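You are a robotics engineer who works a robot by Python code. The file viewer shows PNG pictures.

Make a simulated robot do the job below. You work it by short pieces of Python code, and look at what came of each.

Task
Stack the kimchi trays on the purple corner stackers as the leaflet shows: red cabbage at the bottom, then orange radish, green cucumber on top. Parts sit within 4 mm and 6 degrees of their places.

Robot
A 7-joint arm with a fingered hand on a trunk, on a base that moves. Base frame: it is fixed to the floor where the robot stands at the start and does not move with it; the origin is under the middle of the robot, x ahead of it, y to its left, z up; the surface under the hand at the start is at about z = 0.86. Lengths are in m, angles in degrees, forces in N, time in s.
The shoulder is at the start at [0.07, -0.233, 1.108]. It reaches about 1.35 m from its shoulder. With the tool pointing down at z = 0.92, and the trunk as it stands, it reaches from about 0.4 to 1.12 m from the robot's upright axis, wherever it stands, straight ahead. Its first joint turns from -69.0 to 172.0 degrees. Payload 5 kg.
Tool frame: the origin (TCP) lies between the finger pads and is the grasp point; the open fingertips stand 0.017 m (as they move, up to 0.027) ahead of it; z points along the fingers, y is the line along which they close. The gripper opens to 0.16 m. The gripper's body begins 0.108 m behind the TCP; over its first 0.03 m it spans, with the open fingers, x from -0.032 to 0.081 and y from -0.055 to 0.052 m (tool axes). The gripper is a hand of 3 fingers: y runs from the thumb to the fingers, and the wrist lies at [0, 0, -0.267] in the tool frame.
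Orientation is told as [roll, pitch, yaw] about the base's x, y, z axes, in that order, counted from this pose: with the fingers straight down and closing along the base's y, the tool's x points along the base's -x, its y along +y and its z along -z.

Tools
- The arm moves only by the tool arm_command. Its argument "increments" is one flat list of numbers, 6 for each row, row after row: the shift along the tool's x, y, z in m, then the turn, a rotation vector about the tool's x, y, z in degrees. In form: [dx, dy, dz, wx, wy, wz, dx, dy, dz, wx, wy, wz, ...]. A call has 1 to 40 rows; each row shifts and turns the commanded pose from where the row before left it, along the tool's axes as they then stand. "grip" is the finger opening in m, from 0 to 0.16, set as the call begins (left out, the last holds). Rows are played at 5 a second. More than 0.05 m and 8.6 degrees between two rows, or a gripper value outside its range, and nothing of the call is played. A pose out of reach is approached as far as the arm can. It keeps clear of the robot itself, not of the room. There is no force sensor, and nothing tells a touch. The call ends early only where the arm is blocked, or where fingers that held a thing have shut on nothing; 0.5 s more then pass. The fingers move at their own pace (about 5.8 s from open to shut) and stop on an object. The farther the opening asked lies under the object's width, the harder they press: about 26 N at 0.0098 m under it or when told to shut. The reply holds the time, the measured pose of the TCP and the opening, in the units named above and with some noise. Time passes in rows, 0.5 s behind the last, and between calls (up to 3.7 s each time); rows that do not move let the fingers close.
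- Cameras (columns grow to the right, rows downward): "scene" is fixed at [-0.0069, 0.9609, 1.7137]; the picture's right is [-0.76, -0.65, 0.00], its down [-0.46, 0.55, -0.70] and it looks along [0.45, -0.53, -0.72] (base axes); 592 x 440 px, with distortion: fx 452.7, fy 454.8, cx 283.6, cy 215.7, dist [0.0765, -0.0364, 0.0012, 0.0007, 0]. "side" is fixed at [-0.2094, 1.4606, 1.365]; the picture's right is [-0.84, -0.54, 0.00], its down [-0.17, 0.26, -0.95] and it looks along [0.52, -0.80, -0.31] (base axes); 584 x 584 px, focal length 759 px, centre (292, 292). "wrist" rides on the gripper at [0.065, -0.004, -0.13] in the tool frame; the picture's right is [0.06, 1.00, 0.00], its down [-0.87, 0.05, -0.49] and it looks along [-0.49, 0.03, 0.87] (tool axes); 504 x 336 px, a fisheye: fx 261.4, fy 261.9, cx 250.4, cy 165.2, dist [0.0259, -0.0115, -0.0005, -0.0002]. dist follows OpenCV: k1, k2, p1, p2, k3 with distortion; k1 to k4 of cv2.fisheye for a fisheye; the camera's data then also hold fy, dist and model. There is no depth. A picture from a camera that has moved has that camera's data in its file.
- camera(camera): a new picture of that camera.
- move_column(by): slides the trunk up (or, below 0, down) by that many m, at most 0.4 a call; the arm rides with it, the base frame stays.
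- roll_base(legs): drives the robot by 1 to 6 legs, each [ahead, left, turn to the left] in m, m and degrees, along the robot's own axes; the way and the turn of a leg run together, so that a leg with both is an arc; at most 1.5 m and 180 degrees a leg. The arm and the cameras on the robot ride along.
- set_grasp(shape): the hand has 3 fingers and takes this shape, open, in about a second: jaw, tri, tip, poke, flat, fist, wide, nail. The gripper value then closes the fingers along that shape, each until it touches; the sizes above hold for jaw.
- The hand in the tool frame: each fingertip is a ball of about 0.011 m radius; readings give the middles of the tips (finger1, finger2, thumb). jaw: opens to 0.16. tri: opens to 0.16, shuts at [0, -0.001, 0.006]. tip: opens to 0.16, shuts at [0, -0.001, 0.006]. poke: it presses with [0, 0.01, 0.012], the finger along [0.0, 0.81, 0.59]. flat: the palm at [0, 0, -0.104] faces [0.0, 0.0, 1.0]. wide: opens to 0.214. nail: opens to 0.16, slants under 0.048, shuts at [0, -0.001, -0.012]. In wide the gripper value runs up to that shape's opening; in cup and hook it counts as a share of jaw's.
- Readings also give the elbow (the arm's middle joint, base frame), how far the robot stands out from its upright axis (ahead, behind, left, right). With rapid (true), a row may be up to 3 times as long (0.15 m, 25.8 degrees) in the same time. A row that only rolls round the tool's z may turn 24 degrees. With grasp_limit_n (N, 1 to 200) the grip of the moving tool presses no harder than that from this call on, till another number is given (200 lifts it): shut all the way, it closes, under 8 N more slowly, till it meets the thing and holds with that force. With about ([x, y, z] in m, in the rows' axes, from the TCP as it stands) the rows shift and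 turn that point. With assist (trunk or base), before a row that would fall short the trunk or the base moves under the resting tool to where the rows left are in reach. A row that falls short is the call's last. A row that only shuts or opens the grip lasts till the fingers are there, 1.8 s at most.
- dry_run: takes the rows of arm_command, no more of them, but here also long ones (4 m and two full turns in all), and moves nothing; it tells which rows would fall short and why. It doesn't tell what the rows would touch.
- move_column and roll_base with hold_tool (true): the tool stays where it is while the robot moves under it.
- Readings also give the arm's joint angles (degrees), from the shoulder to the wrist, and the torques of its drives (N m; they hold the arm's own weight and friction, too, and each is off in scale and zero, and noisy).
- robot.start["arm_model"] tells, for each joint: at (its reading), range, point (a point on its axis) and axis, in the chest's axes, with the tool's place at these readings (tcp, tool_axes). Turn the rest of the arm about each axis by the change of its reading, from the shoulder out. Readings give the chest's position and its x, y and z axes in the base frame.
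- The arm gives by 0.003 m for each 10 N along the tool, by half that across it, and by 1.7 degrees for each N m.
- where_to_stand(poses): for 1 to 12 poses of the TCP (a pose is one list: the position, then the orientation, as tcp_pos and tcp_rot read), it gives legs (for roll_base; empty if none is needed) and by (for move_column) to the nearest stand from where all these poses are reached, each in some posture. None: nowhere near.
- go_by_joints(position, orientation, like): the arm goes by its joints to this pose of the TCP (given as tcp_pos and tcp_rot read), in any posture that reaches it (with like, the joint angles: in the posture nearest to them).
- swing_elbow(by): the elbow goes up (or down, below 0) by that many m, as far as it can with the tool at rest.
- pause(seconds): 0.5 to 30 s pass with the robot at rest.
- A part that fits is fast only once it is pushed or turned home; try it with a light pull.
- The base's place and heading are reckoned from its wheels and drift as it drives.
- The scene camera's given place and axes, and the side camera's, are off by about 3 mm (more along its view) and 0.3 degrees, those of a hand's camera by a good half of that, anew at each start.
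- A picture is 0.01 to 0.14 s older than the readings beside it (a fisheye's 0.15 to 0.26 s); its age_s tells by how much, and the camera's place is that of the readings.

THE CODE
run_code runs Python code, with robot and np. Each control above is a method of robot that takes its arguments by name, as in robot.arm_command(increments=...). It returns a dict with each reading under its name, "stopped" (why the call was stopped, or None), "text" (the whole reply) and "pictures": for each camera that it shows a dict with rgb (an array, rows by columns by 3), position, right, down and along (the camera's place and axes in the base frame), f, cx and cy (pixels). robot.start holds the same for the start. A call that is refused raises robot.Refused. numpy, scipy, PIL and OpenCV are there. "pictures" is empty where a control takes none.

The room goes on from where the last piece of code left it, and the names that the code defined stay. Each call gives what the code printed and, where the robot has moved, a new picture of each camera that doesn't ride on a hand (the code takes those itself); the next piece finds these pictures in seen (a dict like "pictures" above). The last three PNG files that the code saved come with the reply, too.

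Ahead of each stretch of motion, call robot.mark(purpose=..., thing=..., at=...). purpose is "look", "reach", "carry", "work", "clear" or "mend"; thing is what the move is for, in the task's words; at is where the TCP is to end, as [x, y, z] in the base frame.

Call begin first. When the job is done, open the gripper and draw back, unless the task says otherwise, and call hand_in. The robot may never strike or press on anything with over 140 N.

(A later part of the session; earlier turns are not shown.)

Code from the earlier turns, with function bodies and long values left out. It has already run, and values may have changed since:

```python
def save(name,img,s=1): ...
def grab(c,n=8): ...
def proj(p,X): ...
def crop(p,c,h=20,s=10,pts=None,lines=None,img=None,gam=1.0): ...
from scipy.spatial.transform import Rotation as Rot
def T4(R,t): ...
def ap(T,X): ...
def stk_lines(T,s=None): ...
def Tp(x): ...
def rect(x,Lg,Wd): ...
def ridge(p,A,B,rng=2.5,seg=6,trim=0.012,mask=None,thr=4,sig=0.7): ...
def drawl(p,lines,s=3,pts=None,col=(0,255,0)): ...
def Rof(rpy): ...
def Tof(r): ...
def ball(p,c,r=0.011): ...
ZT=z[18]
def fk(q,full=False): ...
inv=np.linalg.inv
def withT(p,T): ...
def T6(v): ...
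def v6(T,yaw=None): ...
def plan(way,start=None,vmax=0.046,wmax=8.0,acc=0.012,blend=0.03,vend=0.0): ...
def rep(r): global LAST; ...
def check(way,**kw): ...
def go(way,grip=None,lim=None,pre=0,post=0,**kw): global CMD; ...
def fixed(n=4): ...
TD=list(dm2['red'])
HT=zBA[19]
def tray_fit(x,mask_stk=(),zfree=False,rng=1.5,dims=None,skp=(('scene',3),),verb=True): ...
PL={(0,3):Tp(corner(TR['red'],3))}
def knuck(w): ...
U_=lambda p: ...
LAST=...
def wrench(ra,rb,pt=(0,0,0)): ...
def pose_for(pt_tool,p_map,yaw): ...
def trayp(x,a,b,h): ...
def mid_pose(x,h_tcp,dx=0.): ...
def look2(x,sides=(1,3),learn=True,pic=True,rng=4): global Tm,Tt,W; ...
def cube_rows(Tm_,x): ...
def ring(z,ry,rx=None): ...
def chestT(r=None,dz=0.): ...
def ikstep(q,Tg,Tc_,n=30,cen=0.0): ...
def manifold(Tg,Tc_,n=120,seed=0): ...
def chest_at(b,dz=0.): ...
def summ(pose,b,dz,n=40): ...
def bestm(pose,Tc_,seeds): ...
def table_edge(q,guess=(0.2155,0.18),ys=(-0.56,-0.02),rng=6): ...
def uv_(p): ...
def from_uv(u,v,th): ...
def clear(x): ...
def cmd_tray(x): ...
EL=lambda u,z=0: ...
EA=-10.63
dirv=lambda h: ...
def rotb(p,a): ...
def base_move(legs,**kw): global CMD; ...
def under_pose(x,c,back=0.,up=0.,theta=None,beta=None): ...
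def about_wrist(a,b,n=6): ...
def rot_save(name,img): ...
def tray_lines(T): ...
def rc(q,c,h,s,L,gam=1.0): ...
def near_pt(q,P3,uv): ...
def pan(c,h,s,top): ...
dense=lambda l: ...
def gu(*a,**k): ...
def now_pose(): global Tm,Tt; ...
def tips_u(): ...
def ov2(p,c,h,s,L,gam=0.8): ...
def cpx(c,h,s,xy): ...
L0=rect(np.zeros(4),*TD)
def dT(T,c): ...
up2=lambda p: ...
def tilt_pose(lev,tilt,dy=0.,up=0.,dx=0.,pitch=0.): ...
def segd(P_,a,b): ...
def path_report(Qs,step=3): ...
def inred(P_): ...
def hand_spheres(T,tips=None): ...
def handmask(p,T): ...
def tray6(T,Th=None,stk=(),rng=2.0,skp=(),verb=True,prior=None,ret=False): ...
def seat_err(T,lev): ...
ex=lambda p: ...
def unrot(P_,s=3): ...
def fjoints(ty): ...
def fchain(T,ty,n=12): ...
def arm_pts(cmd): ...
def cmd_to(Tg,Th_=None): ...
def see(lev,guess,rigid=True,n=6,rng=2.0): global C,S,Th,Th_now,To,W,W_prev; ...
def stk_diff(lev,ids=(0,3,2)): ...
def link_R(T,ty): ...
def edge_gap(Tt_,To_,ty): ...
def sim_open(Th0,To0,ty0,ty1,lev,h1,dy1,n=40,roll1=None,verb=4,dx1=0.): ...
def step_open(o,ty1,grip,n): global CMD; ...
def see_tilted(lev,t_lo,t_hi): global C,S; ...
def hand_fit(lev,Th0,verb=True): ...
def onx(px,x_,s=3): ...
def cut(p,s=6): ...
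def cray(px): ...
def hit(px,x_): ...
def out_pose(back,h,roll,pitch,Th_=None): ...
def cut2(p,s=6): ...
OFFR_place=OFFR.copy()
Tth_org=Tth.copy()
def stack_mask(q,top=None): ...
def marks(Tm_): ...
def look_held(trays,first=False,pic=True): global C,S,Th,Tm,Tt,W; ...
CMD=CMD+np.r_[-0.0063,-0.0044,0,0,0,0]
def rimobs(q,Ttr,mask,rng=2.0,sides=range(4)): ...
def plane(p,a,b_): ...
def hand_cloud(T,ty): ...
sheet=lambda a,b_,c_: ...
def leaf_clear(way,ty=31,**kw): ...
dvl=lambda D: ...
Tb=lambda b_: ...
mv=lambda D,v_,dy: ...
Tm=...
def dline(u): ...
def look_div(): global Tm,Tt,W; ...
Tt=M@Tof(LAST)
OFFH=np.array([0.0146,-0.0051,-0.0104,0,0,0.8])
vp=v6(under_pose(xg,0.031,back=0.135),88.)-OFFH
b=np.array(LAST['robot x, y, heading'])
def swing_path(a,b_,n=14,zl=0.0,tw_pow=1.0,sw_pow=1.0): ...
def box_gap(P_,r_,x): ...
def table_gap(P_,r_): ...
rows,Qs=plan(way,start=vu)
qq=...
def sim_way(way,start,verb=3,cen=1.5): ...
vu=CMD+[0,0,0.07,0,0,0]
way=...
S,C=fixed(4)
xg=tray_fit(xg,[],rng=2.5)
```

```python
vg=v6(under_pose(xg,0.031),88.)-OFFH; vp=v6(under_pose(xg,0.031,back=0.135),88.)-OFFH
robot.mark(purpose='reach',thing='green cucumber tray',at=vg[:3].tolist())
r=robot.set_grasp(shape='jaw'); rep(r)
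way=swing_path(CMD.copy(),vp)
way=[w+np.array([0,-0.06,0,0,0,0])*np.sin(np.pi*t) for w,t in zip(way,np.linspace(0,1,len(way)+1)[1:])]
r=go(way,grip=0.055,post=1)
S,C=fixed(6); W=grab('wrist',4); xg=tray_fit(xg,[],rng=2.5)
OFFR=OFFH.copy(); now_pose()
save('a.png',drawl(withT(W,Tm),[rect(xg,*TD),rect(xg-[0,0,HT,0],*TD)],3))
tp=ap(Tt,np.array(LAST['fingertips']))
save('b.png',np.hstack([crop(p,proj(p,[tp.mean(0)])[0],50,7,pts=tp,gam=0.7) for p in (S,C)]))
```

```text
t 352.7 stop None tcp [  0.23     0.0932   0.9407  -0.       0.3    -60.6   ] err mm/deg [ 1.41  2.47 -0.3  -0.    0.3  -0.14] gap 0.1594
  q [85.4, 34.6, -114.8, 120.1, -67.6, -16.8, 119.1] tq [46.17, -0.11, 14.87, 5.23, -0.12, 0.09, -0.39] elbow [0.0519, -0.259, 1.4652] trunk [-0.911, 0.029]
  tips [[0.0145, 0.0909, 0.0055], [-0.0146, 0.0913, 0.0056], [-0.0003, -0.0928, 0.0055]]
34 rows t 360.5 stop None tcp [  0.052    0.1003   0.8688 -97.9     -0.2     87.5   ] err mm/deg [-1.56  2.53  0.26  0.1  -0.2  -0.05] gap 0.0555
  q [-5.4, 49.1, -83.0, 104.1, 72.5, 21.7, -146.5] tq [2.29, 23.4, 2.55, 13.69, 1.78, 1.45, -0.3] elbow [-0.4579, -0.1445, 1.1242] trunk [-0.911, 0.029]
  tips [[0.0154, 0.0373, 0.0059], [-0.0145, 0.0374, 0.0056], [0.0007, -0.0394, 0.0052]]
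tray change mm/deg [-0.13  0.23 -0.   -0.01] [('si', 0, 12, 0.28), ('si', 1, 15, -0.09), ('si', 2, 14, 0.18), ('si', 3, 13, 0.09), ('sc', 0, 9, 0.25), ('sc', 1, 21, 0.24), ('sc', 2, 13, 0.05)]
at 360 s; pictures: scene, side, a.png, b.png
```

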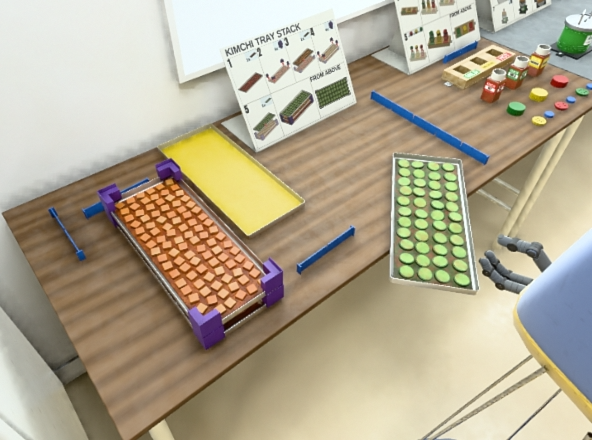

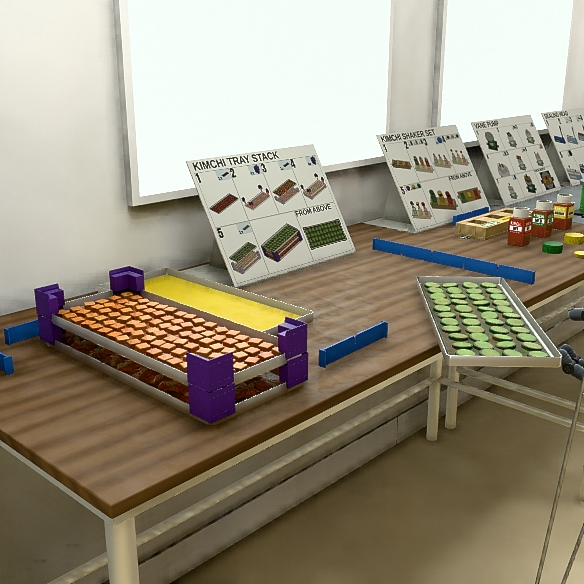

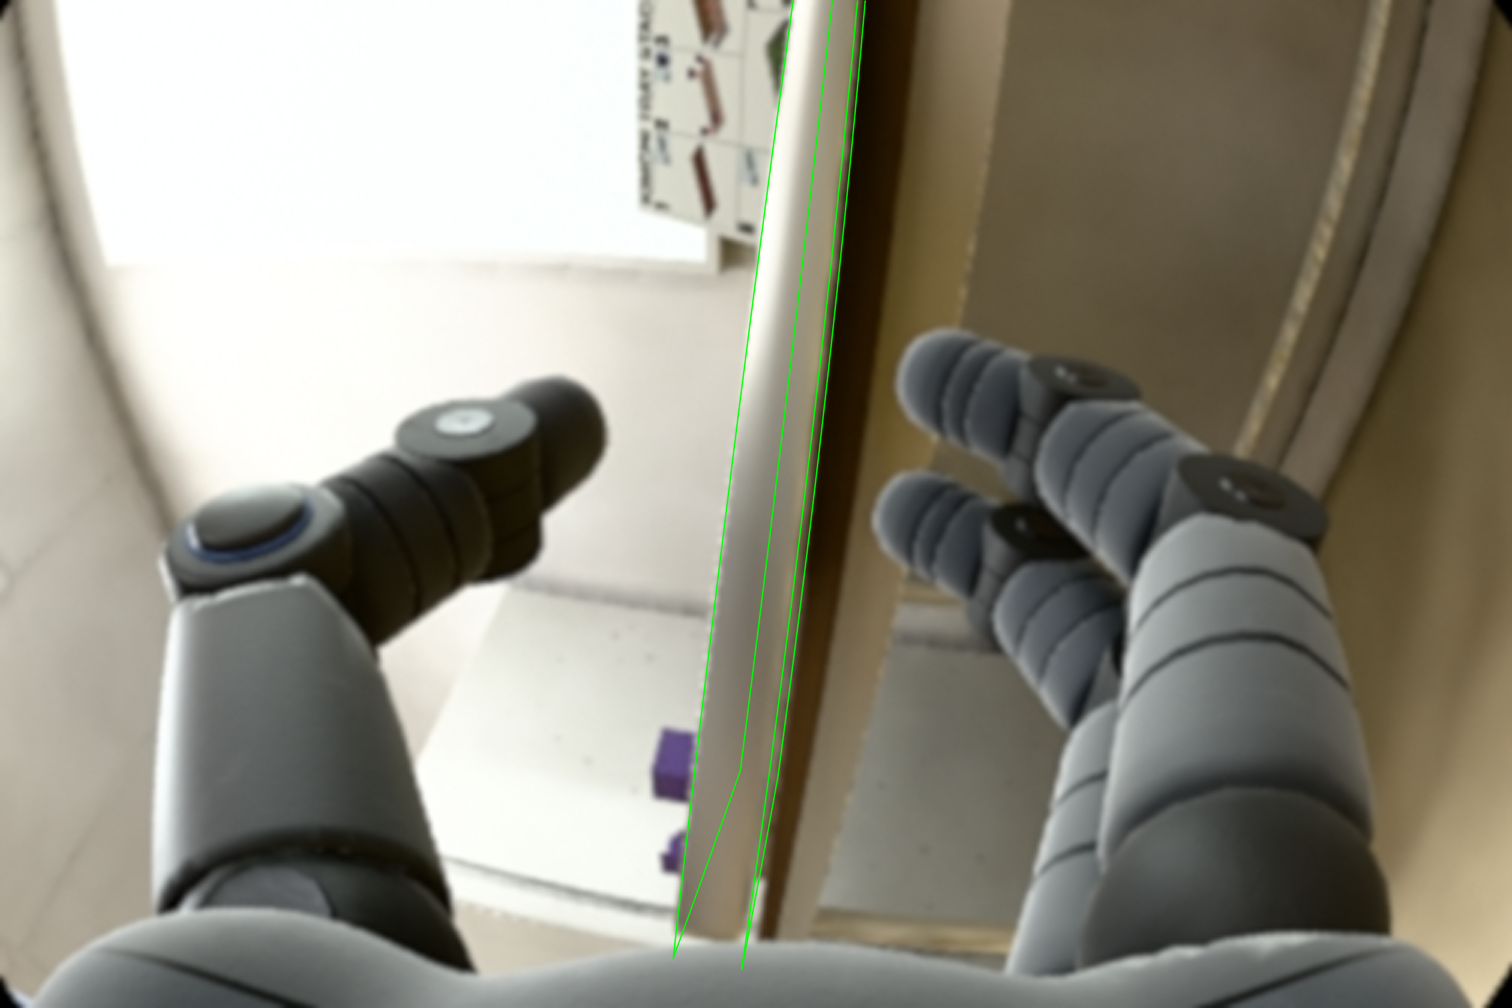

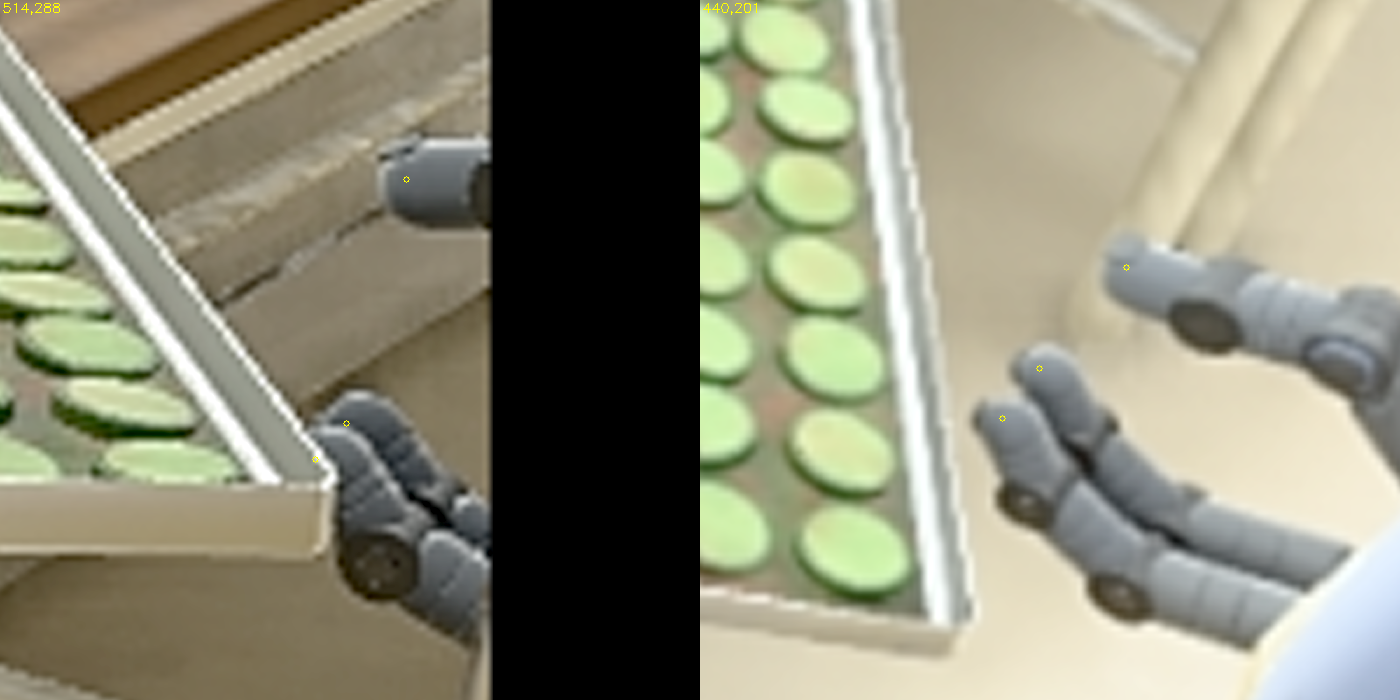

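```python
def show_tips(T,h=14,s=22,which=(0,1,2)):
    tp=ap(T,np.array(LAST['fingertips'])); rows_=[]
    for p in (S,C):
        rows_.append(np.hstack([crop(p,proj(p,[tp[i]])[0],h,s,lines=[ball(p,tp[i],0.011)] if True else None,gam=0.8) for i in which]))
    save('a.png',np.vstack(rows_))
try: show_tips(Tt,12,20)
except Exception as e: print(e)
```

```text
at 360 s; pictures: a.png
```

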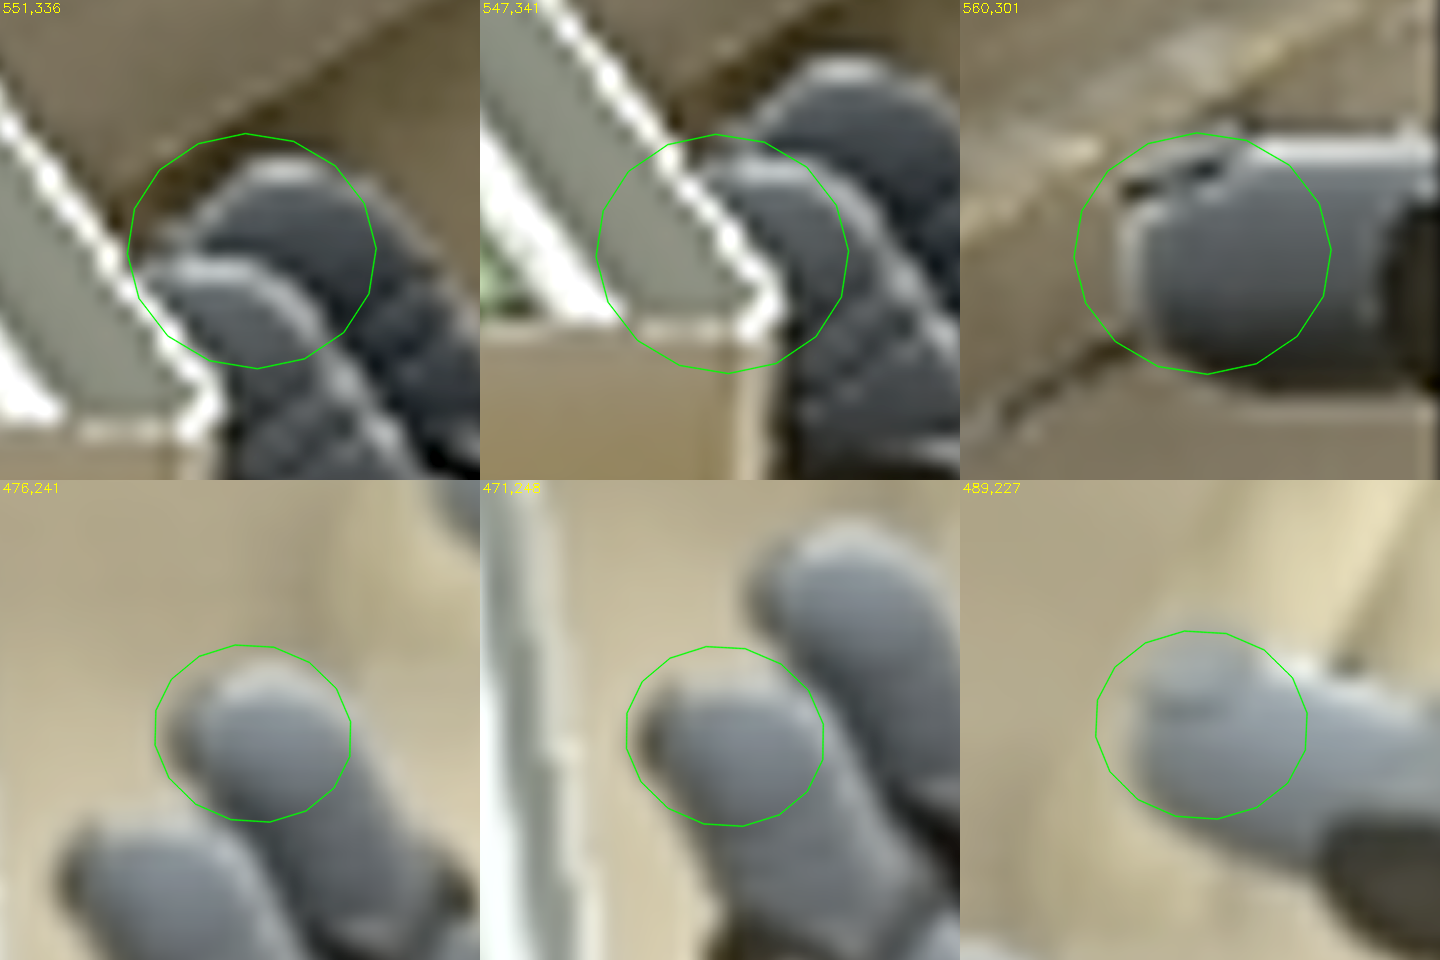

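```python
OFFR=np.array([0.0105,-0.002,-0.0106,0,0,0.8]); now_pose(); show_tips(Tt,12,20)
q=withT(W,Tm)
lines=[rect(xg,*TD),rect(xg-[0,0,HT,0],*TD),np.array([np.r_[from_uv(0,v_,0)[:2],ZT] for v_ in (-0.3,0.1,0.5,0.9)])]
for k in PL:
    if k[0]==1: lines+=stk_lines(PL[k])
im=drawl(q,lines,5); save('b.png',im[:,950:1550]); print(tips_u())
```

```text
[[-153.4, 94.8, -26.7], [-158.3, 124.3, -26.7], [-166.7, 107.3, 49.3]]
at 360 s; pictures: a.png, b.png
```

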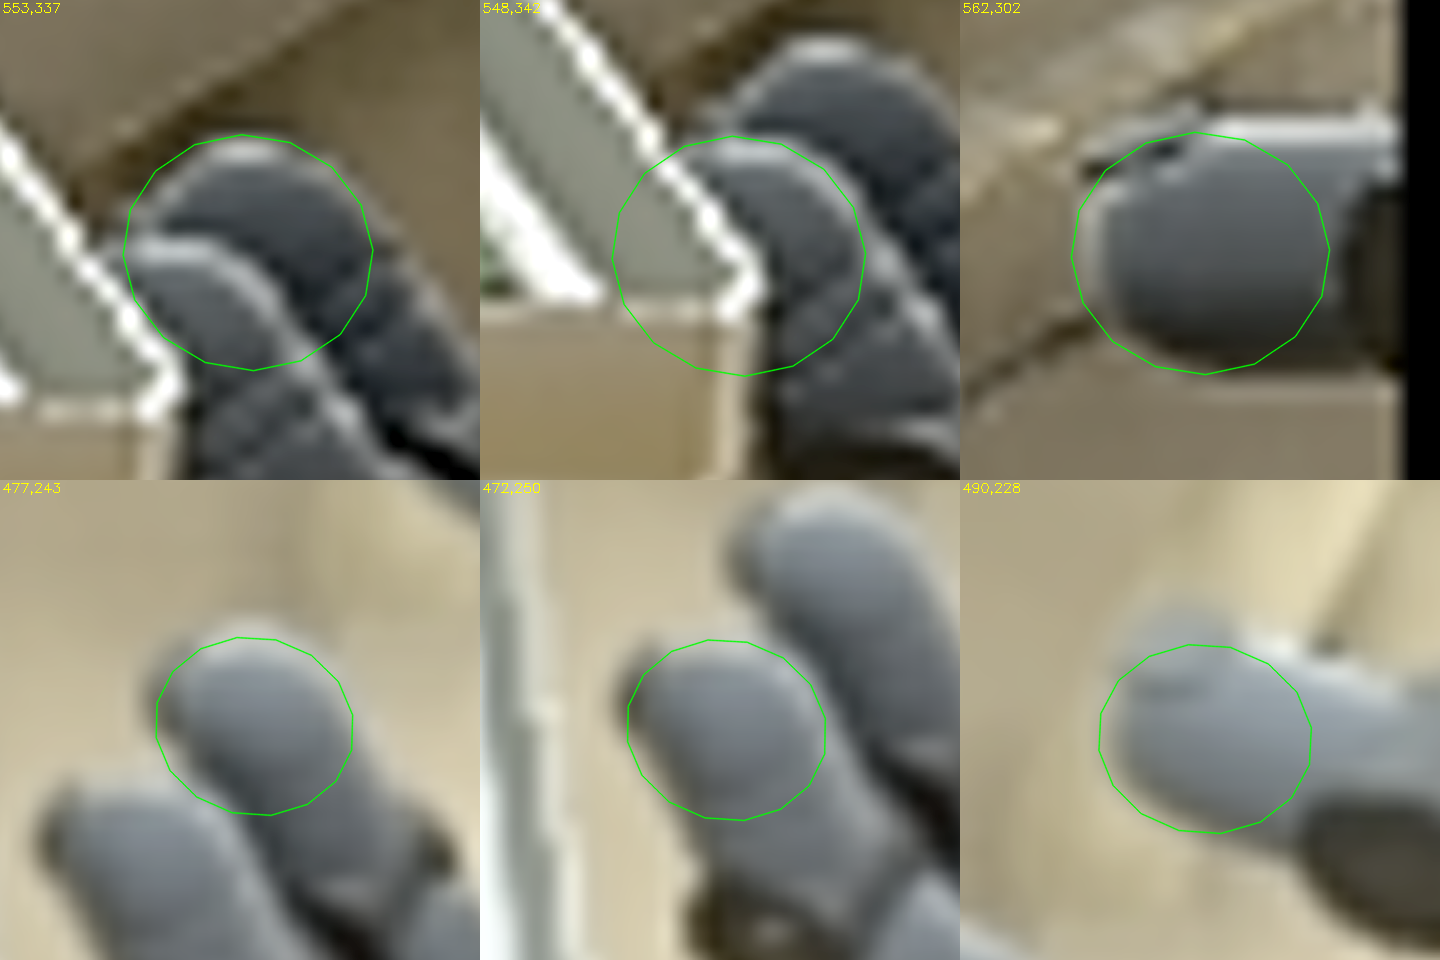

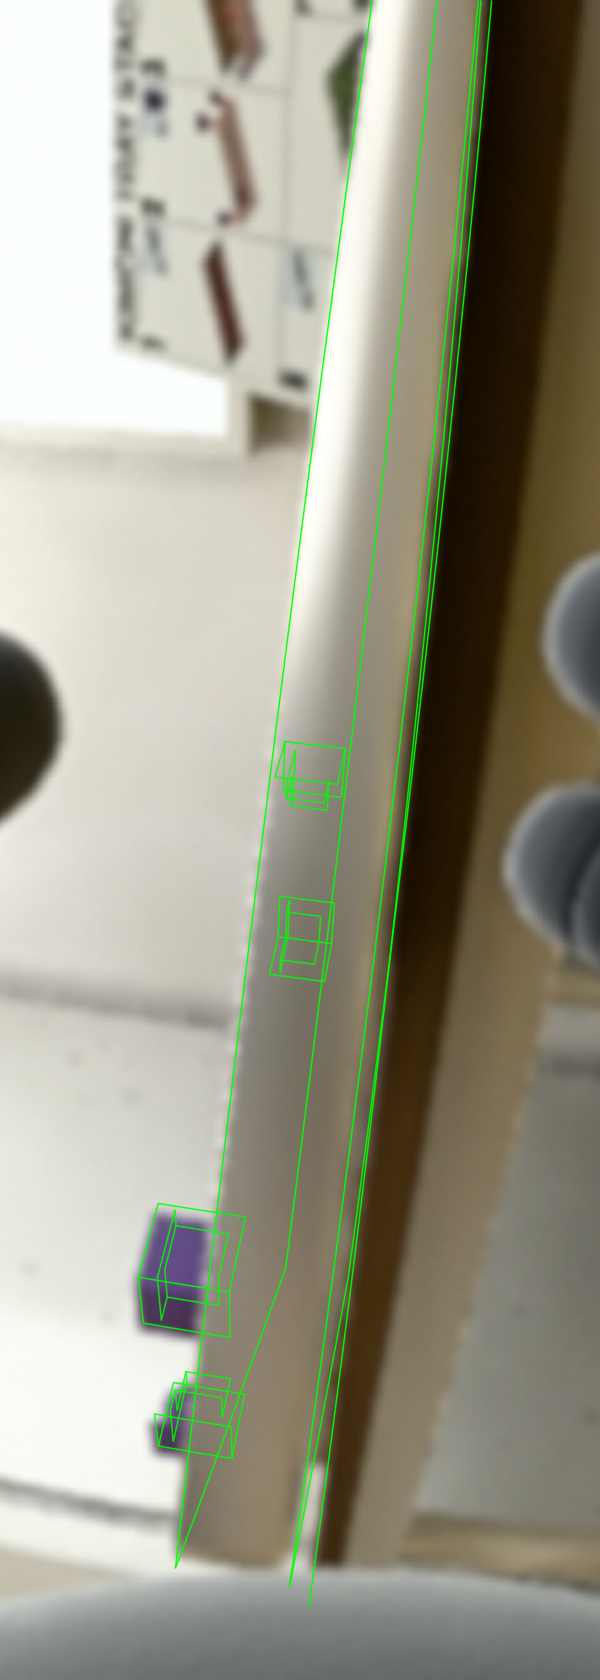

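```python
OFFR=np.array([0.0113,-0.0042,-0.011,0,0,0.6]); OFFH=OFFR+[0.0,0.0025,0.0002,0,0,0]
vg=gu(xg,0.0335,up=0.001)+np.array([0,0.002,0,0,0,0]); print(vg)
print('finger1 u',uv_(ap(T6(vg+OFFH),[[0.015,0.031,0.006]])[0])*1e3)
r_pre=LAST
robot.mark(purpose='reach',thing='green cucumber tray',at=vg[:3].tolist())
r=go([vg],grip=0.041,acc=0.006,vmax=0.03,post=1)
S,C=fixed(6); W=grab('wrist',4); now_pose(); print(tips_u(),wrench(r_pre,r))
Tg_=tray6(Tp(xg),Tt,skp=(('scene',3),))
lines=[rect(xg,*TD),rect(xg-[0,0,HT,0],*TD),np.array([np.r_[from_uv(0,v_,0)[:2],ZT] for v_ in (-0.3,0.1,0.5,0.9)])]
save('b.png',drawl(withT(W,Tm),lines,3)); show_tips(Tt,25,14,which=(2,)); print('CoM in tool',ap(inv(Tt),[xg[:3]])*1e3)
```

```text
[  0.1892   0.0928   0.8699 -98.       0.      87.7391]
finger1 u [-17.1626 113.2887]
11 rows t 362.8 stop None tcp [  0.1889   0.094    0.8713 -97.9     -0.2     87.5   ] err mm/deg [-0.27  1.21  1.36  0.1  -0.2  -0.24] gap 0.0395
  q [0.2, 43.7, -75.4, 101.9, 61.3, 15.3, -147.9] tq [9.81, 19.85, 7.1, 14.14, 1.78, 1.33, -0.26] elbow [-0.4014, -0.1272, 1.0893] trunk [-0.911, 0.029]
  tips [[0.0148, 0.0307, 0.0059], [-0.0156, 0.0303, 0.0067], [0.0001, -0.0321, 0.0045]]
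[[-17.5, 112.2, -18.0], [-21.4, 142.3, -17.4], [-29.6, 125.0, 44.0]] (array([-12.7,   0.2,   2.1]), array([-0.04,  1.06,  0.35]))
change [-0.05 -0.01 -0.21  0.36  0.12 -0.06] [('si', 0, 12, -0.0), ('si', 1, 4, -0.21), ('si', 2, 13, -0.06), ('si', 3, 13, -0.0), ('sc', 0, 9, 0.02), ('sc', 1, 10, 0.11), ('sc', 2, 13, 0.01)]
CoM in tool [[ 0.4977 -1.9414 43.1974]]
at 363 s; pictures: scene, side, b.png, a.png
```

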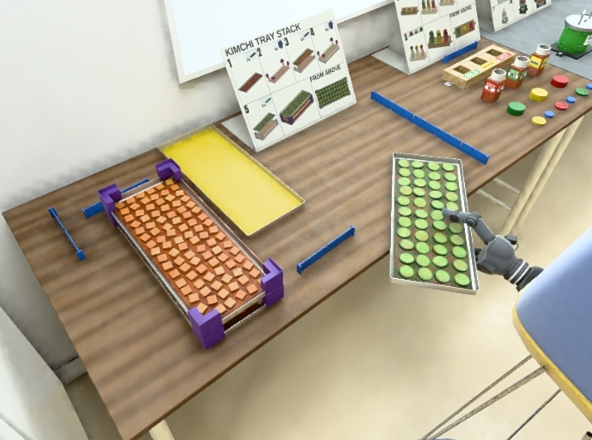

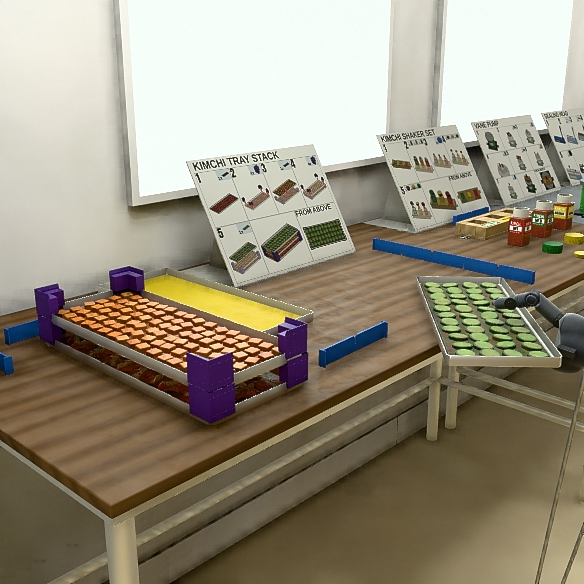

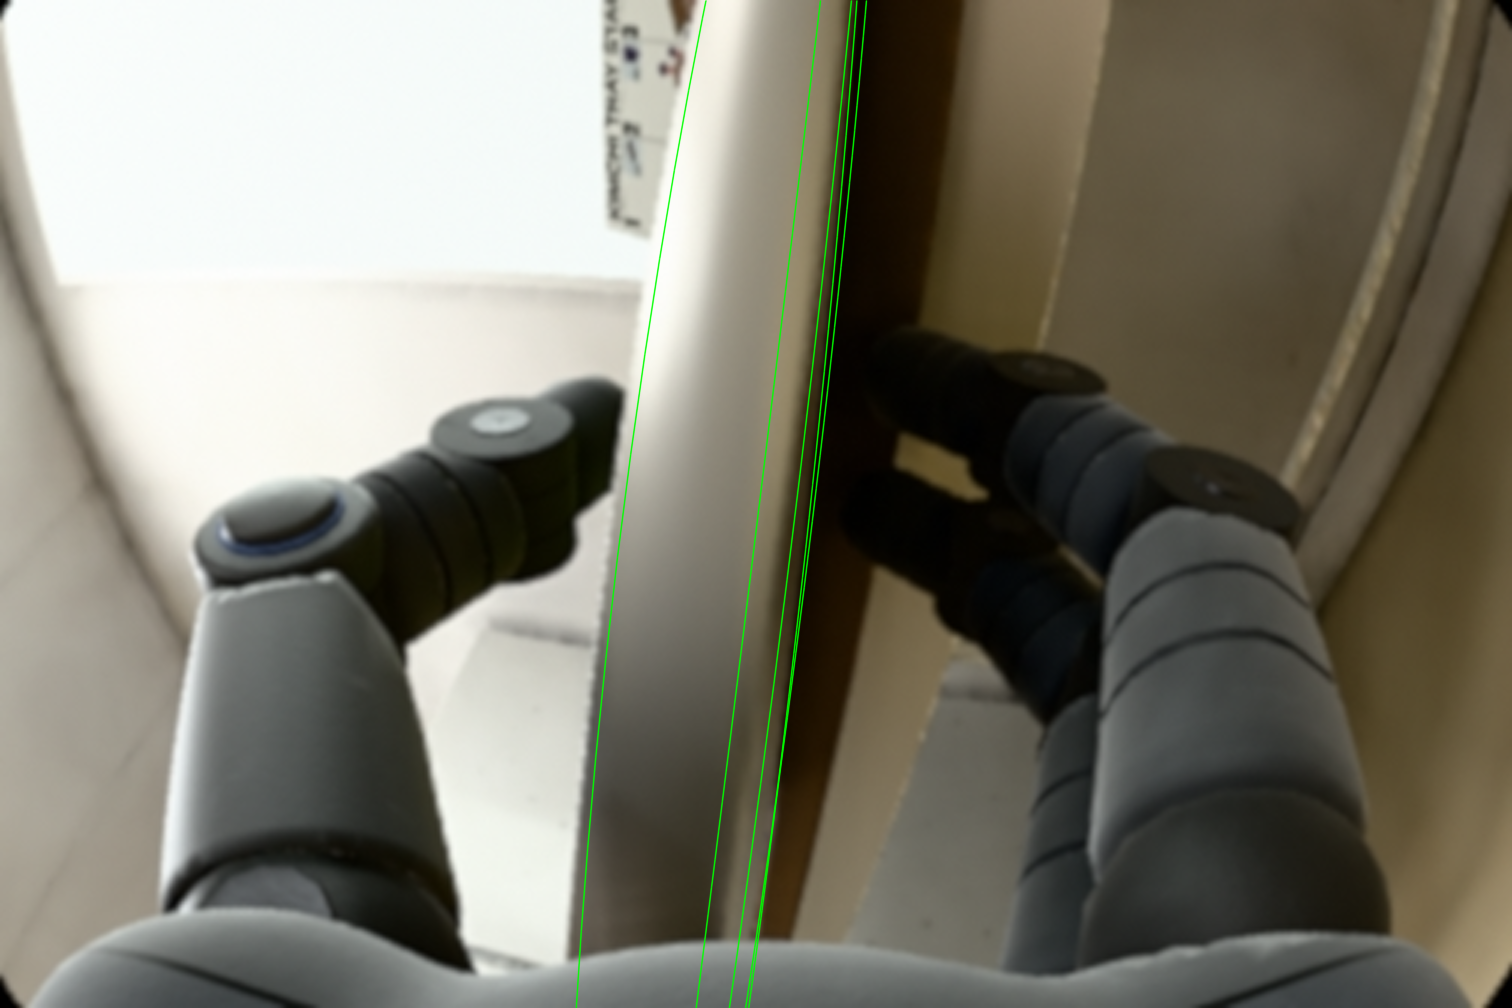

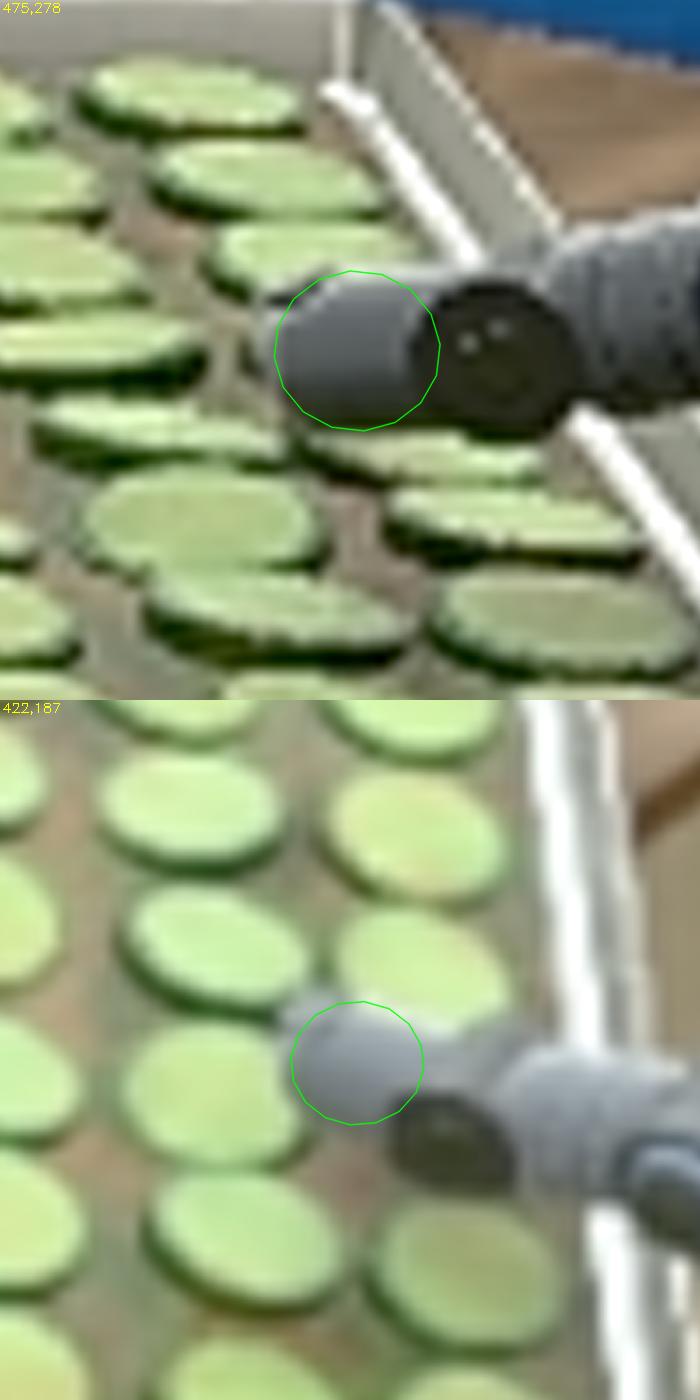

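```python
OFFR=np.array([0.0135,-0.0045,-0.0118,0,0,0.6]); r_open=LAST
r=robot.arm_command(increments=[0.]*6*11,grip=0.0,grasp_limit_n=200); rep(r); r_closed=r
S,C=fixed(6); W=grab('wrist',4); now_pose(); print(tips_u(),wrench(r_open,r))
Tg_=tray6(Tp(xg),Tt,skp=(('scene',3),)); print(v6(Tg_))
save('b.png',drawl(withT(W,Tm),[ap(Tg_,L0),ap(Tg_,L0-[0,0,HT])],3)); print(np.round(inv(Tt)@Tg_,4))
```

```text
t 366.8 stop None tcp [  0.191    0.0952   0.8708 -97.9     -0.2     87.4   ] err mm/deg [ 1.83  2.41  0.86  0.1  -0.2  -0.34] gap 0.0103
  q [0.3, 43.8, -75.4, 102.0, 61.1, 15.0, -148.0] tq [8.46, 20.3, 5.36, 15.64, 2.12, 2.04, -0.28] elbow [-0.4014, -0.1272, 1.0893] trunk [-0.911, 0.029]
  tips [[0.0153, 0.0203, 0.0059], [-0.0154, 0.0193, 0.006], [0.0002, -0.0092, 0.0039]]
[[-14.8, 113.1, -9.0], [-19.4, 143.4, -7.9], [-23.0, 127.0, 20.0]] (array([ 5. , -1.4, -3.4]), array([-0.01, -0.35,  0.12]))
change [-0.06 -0.   -0.2   0.36  0.11 -0.06] [('si', 0, 12, -0.01), ('si', 1, 3, -0.29), ('si', 2, 12, -0.02), ('si', 3, 13, -0.0), ('sc', 0, 9, 0.02), ('sc', 1, 10, 0.08), ('sc', 2, 13, 0.01)]
[  0.2426   0.0879   0.868  179.6353  -0.1148 120.2827]
[[ 0.8454 -0.5341  0.0016  0.0014]
 [ 0.0725  0.1117 -0.9911 -0.0036]
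 [ 0.5292  0.838   0.1332  0.0391]
 [ 0.      0.      0.      1.    ]]
at 367 s; pictures: scene, side, b.png
```

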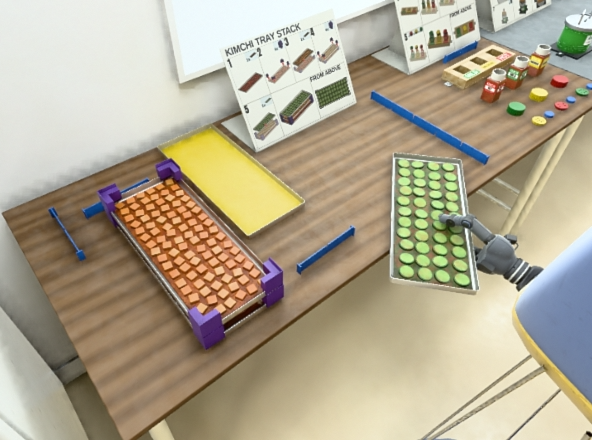

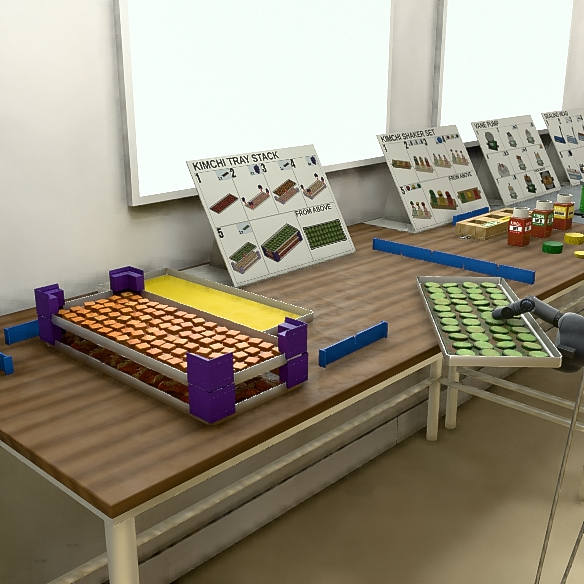

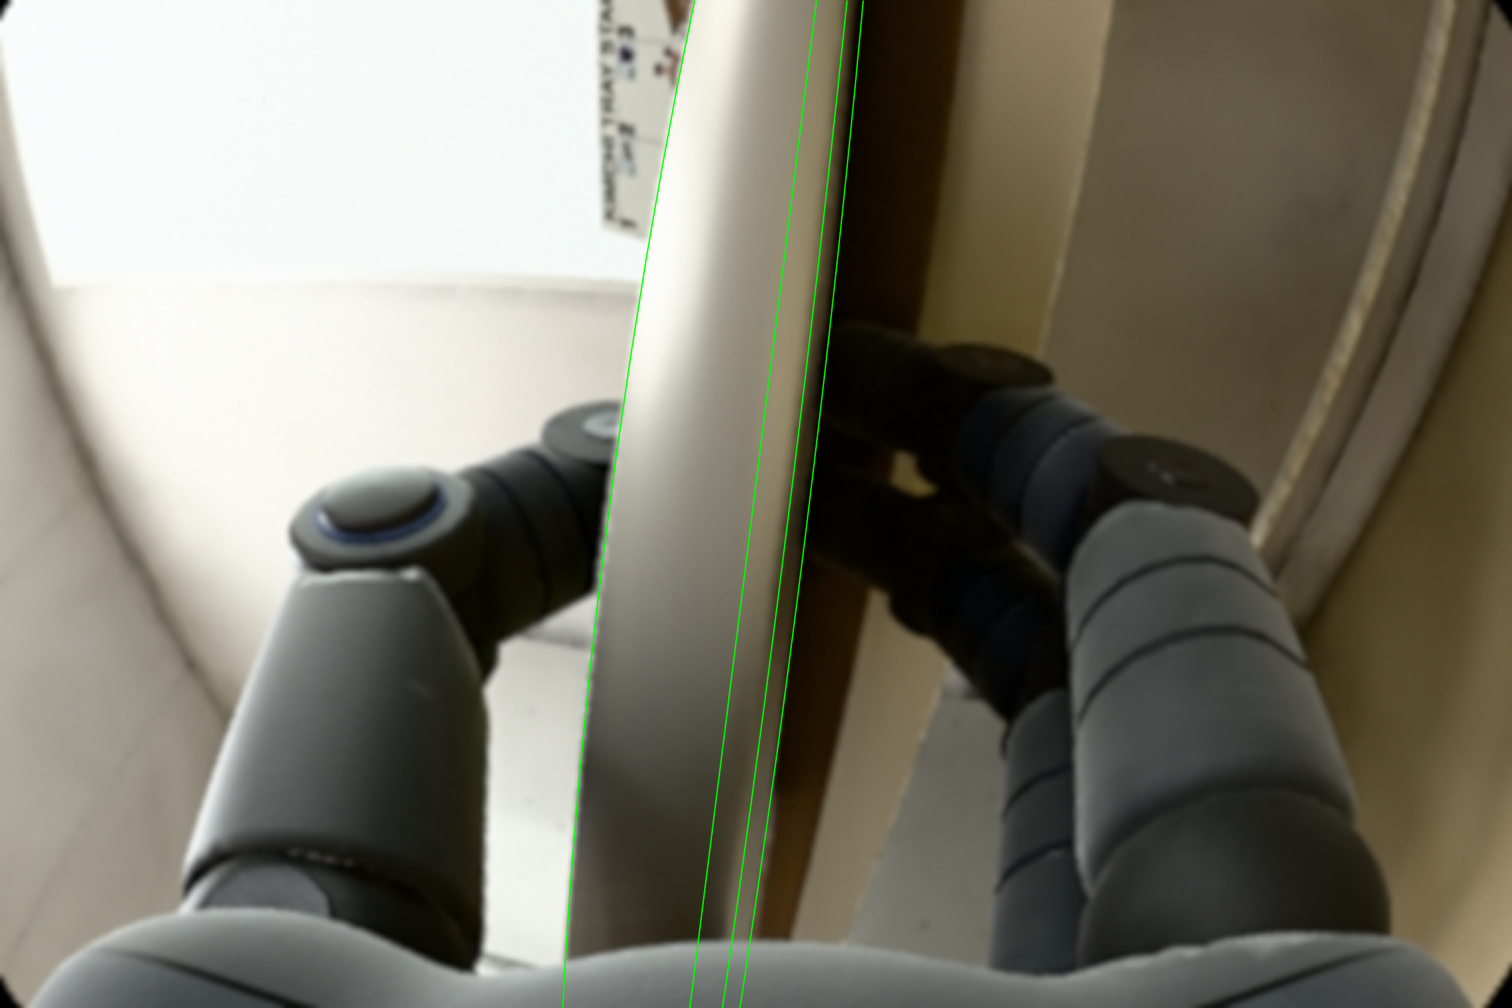

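```python
v_pick=CMD.copy()
tgt=v6(tilt_pose(2,16)@inv(Tth_org),137.)-OFFR_place
robot.mark(purpose='carry',thing='green cucumber tray',at=tgt[:3].tolist())
r=go([v_pick+[-0.003,0,0.014,-0.7,0,0],v_pick+[-0.004,0,0.042,-5.5,0.7,0]],vmax=0.005,wmax=1.0,acc=0.0015,blend=0.01,post=2)
S,C=fixed(6); W=grab('wrist',4); now_pose(); print(tips_u(),wrench(r_closed,r))
best=[]
for a in np.arange(0,1.6,0.1):
    Ta=inv(T6(v6(Tof(r_closed),88.)+OFFR))@Tp(xg); pv=np.array([0,0.011,0.006]); R=Rot.from_euler('x',-8.5*a,degrees=True).as_matrix(); g=Tt@T4(R,pv-R@pv)@Ta
    l=ap(g,L0); best.append((sum(len(ridge(p,l[i],l[i+1],rng=1.5,thr=12)) for p in (S,C) for i in (0,1,2)),a,g))
print([(x[0],round(x[1],1)) for x in best]); g=max(best,key=lambda x:x[0])[2]
To=tray6(g,Tt,rng=3,skp=(('scene',3),)); print(np.round((ap(To,L0[:4]-[0,0,HT])[:,2]-ZT)*1e3,1)); print(np.round(inv(Tt)@To,4))
save('a.png',np.hstack([crop(p,proj(p,[To[:3,3]])[0],90,4,lines=[ap(To,L0)]) for p in (S,C)]))
save('b.png',drawl(withT(W,Tm),[ap(To,L0),ap(To,L0-[0,0,HT])],3))
```

```text
14 rows t 369.7 stop None tcp [   0.1862    0.095     0.9119 -103.1       0.5      87.6   ] err mm/deg [ 1.03  2.21 -0.04  0.4  -0.2  -0.14] gap 0.0104
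  q [0.5, 44.6, -75.7, 104.1, 63.7, 18.8, -149.0] tq [14.94, 18.25, 11.26, 22.01, 4.03, 4.65, -0.39] elbow [-0.4023, -0.1354, 1.096] trunk [-0.911, 0.029]
  tips [[0.0152, 0.0203, 0.0049], [-0.0154, 0.0193, 0.006], [-0.0003, -0.01, 0.0036]]
[[-18.7, 112.0, 32.9], [-22.5, 142.4, 33.9], [-29.1, 126.4, 62.0]] (array([ -4.2,   0.4, -12. ]), array([ 0.16,  0.1 , -0.18]))
[(18, np.float64(0.0)), (22, np.float64(0.1)), (20, np.float64(0.2)), (26, np.float64(0.3)), (23, np.float64(0.4)), (20, np.float64(0.5)), (21, np.float64(0.6)), (23, np.float64(0.7)), (28, np.float64(0.8)), (29, np.float64(0.9)), (47, np.float64(1.0)), (76, np.float64(1.1)), (80, np.float64(1.2)), (75, np.float64(1.3)), (59, np.float64(1.4)), (46, np.float64(1.5))]
change [-0.02 -1.33  0.25  1.03  0.09 -0.14] [('si', 0, 12, 0.01), ('si', 1, 3, -0.13), ('si', 2, 14, -0.03), ('si', 3, 11, 0.06), ('sc', 0, 10, 0.09), ('sc', 1, 8, 0.14), ('sc', 2, 13, 0.02)]
[24.8 36.7 54.2 42.2]
[[ 0.8462 -0.5328  0.0074  0.0022]
 [ 0.1643  0.2476 -0.9548  0.0017]
 [ 0.5069  0.8092  0.2971  0.0403]
 [ 0.      0.      0.      1.    ]]
at 370 s; pictures: scene, side, a.png, b.png
```

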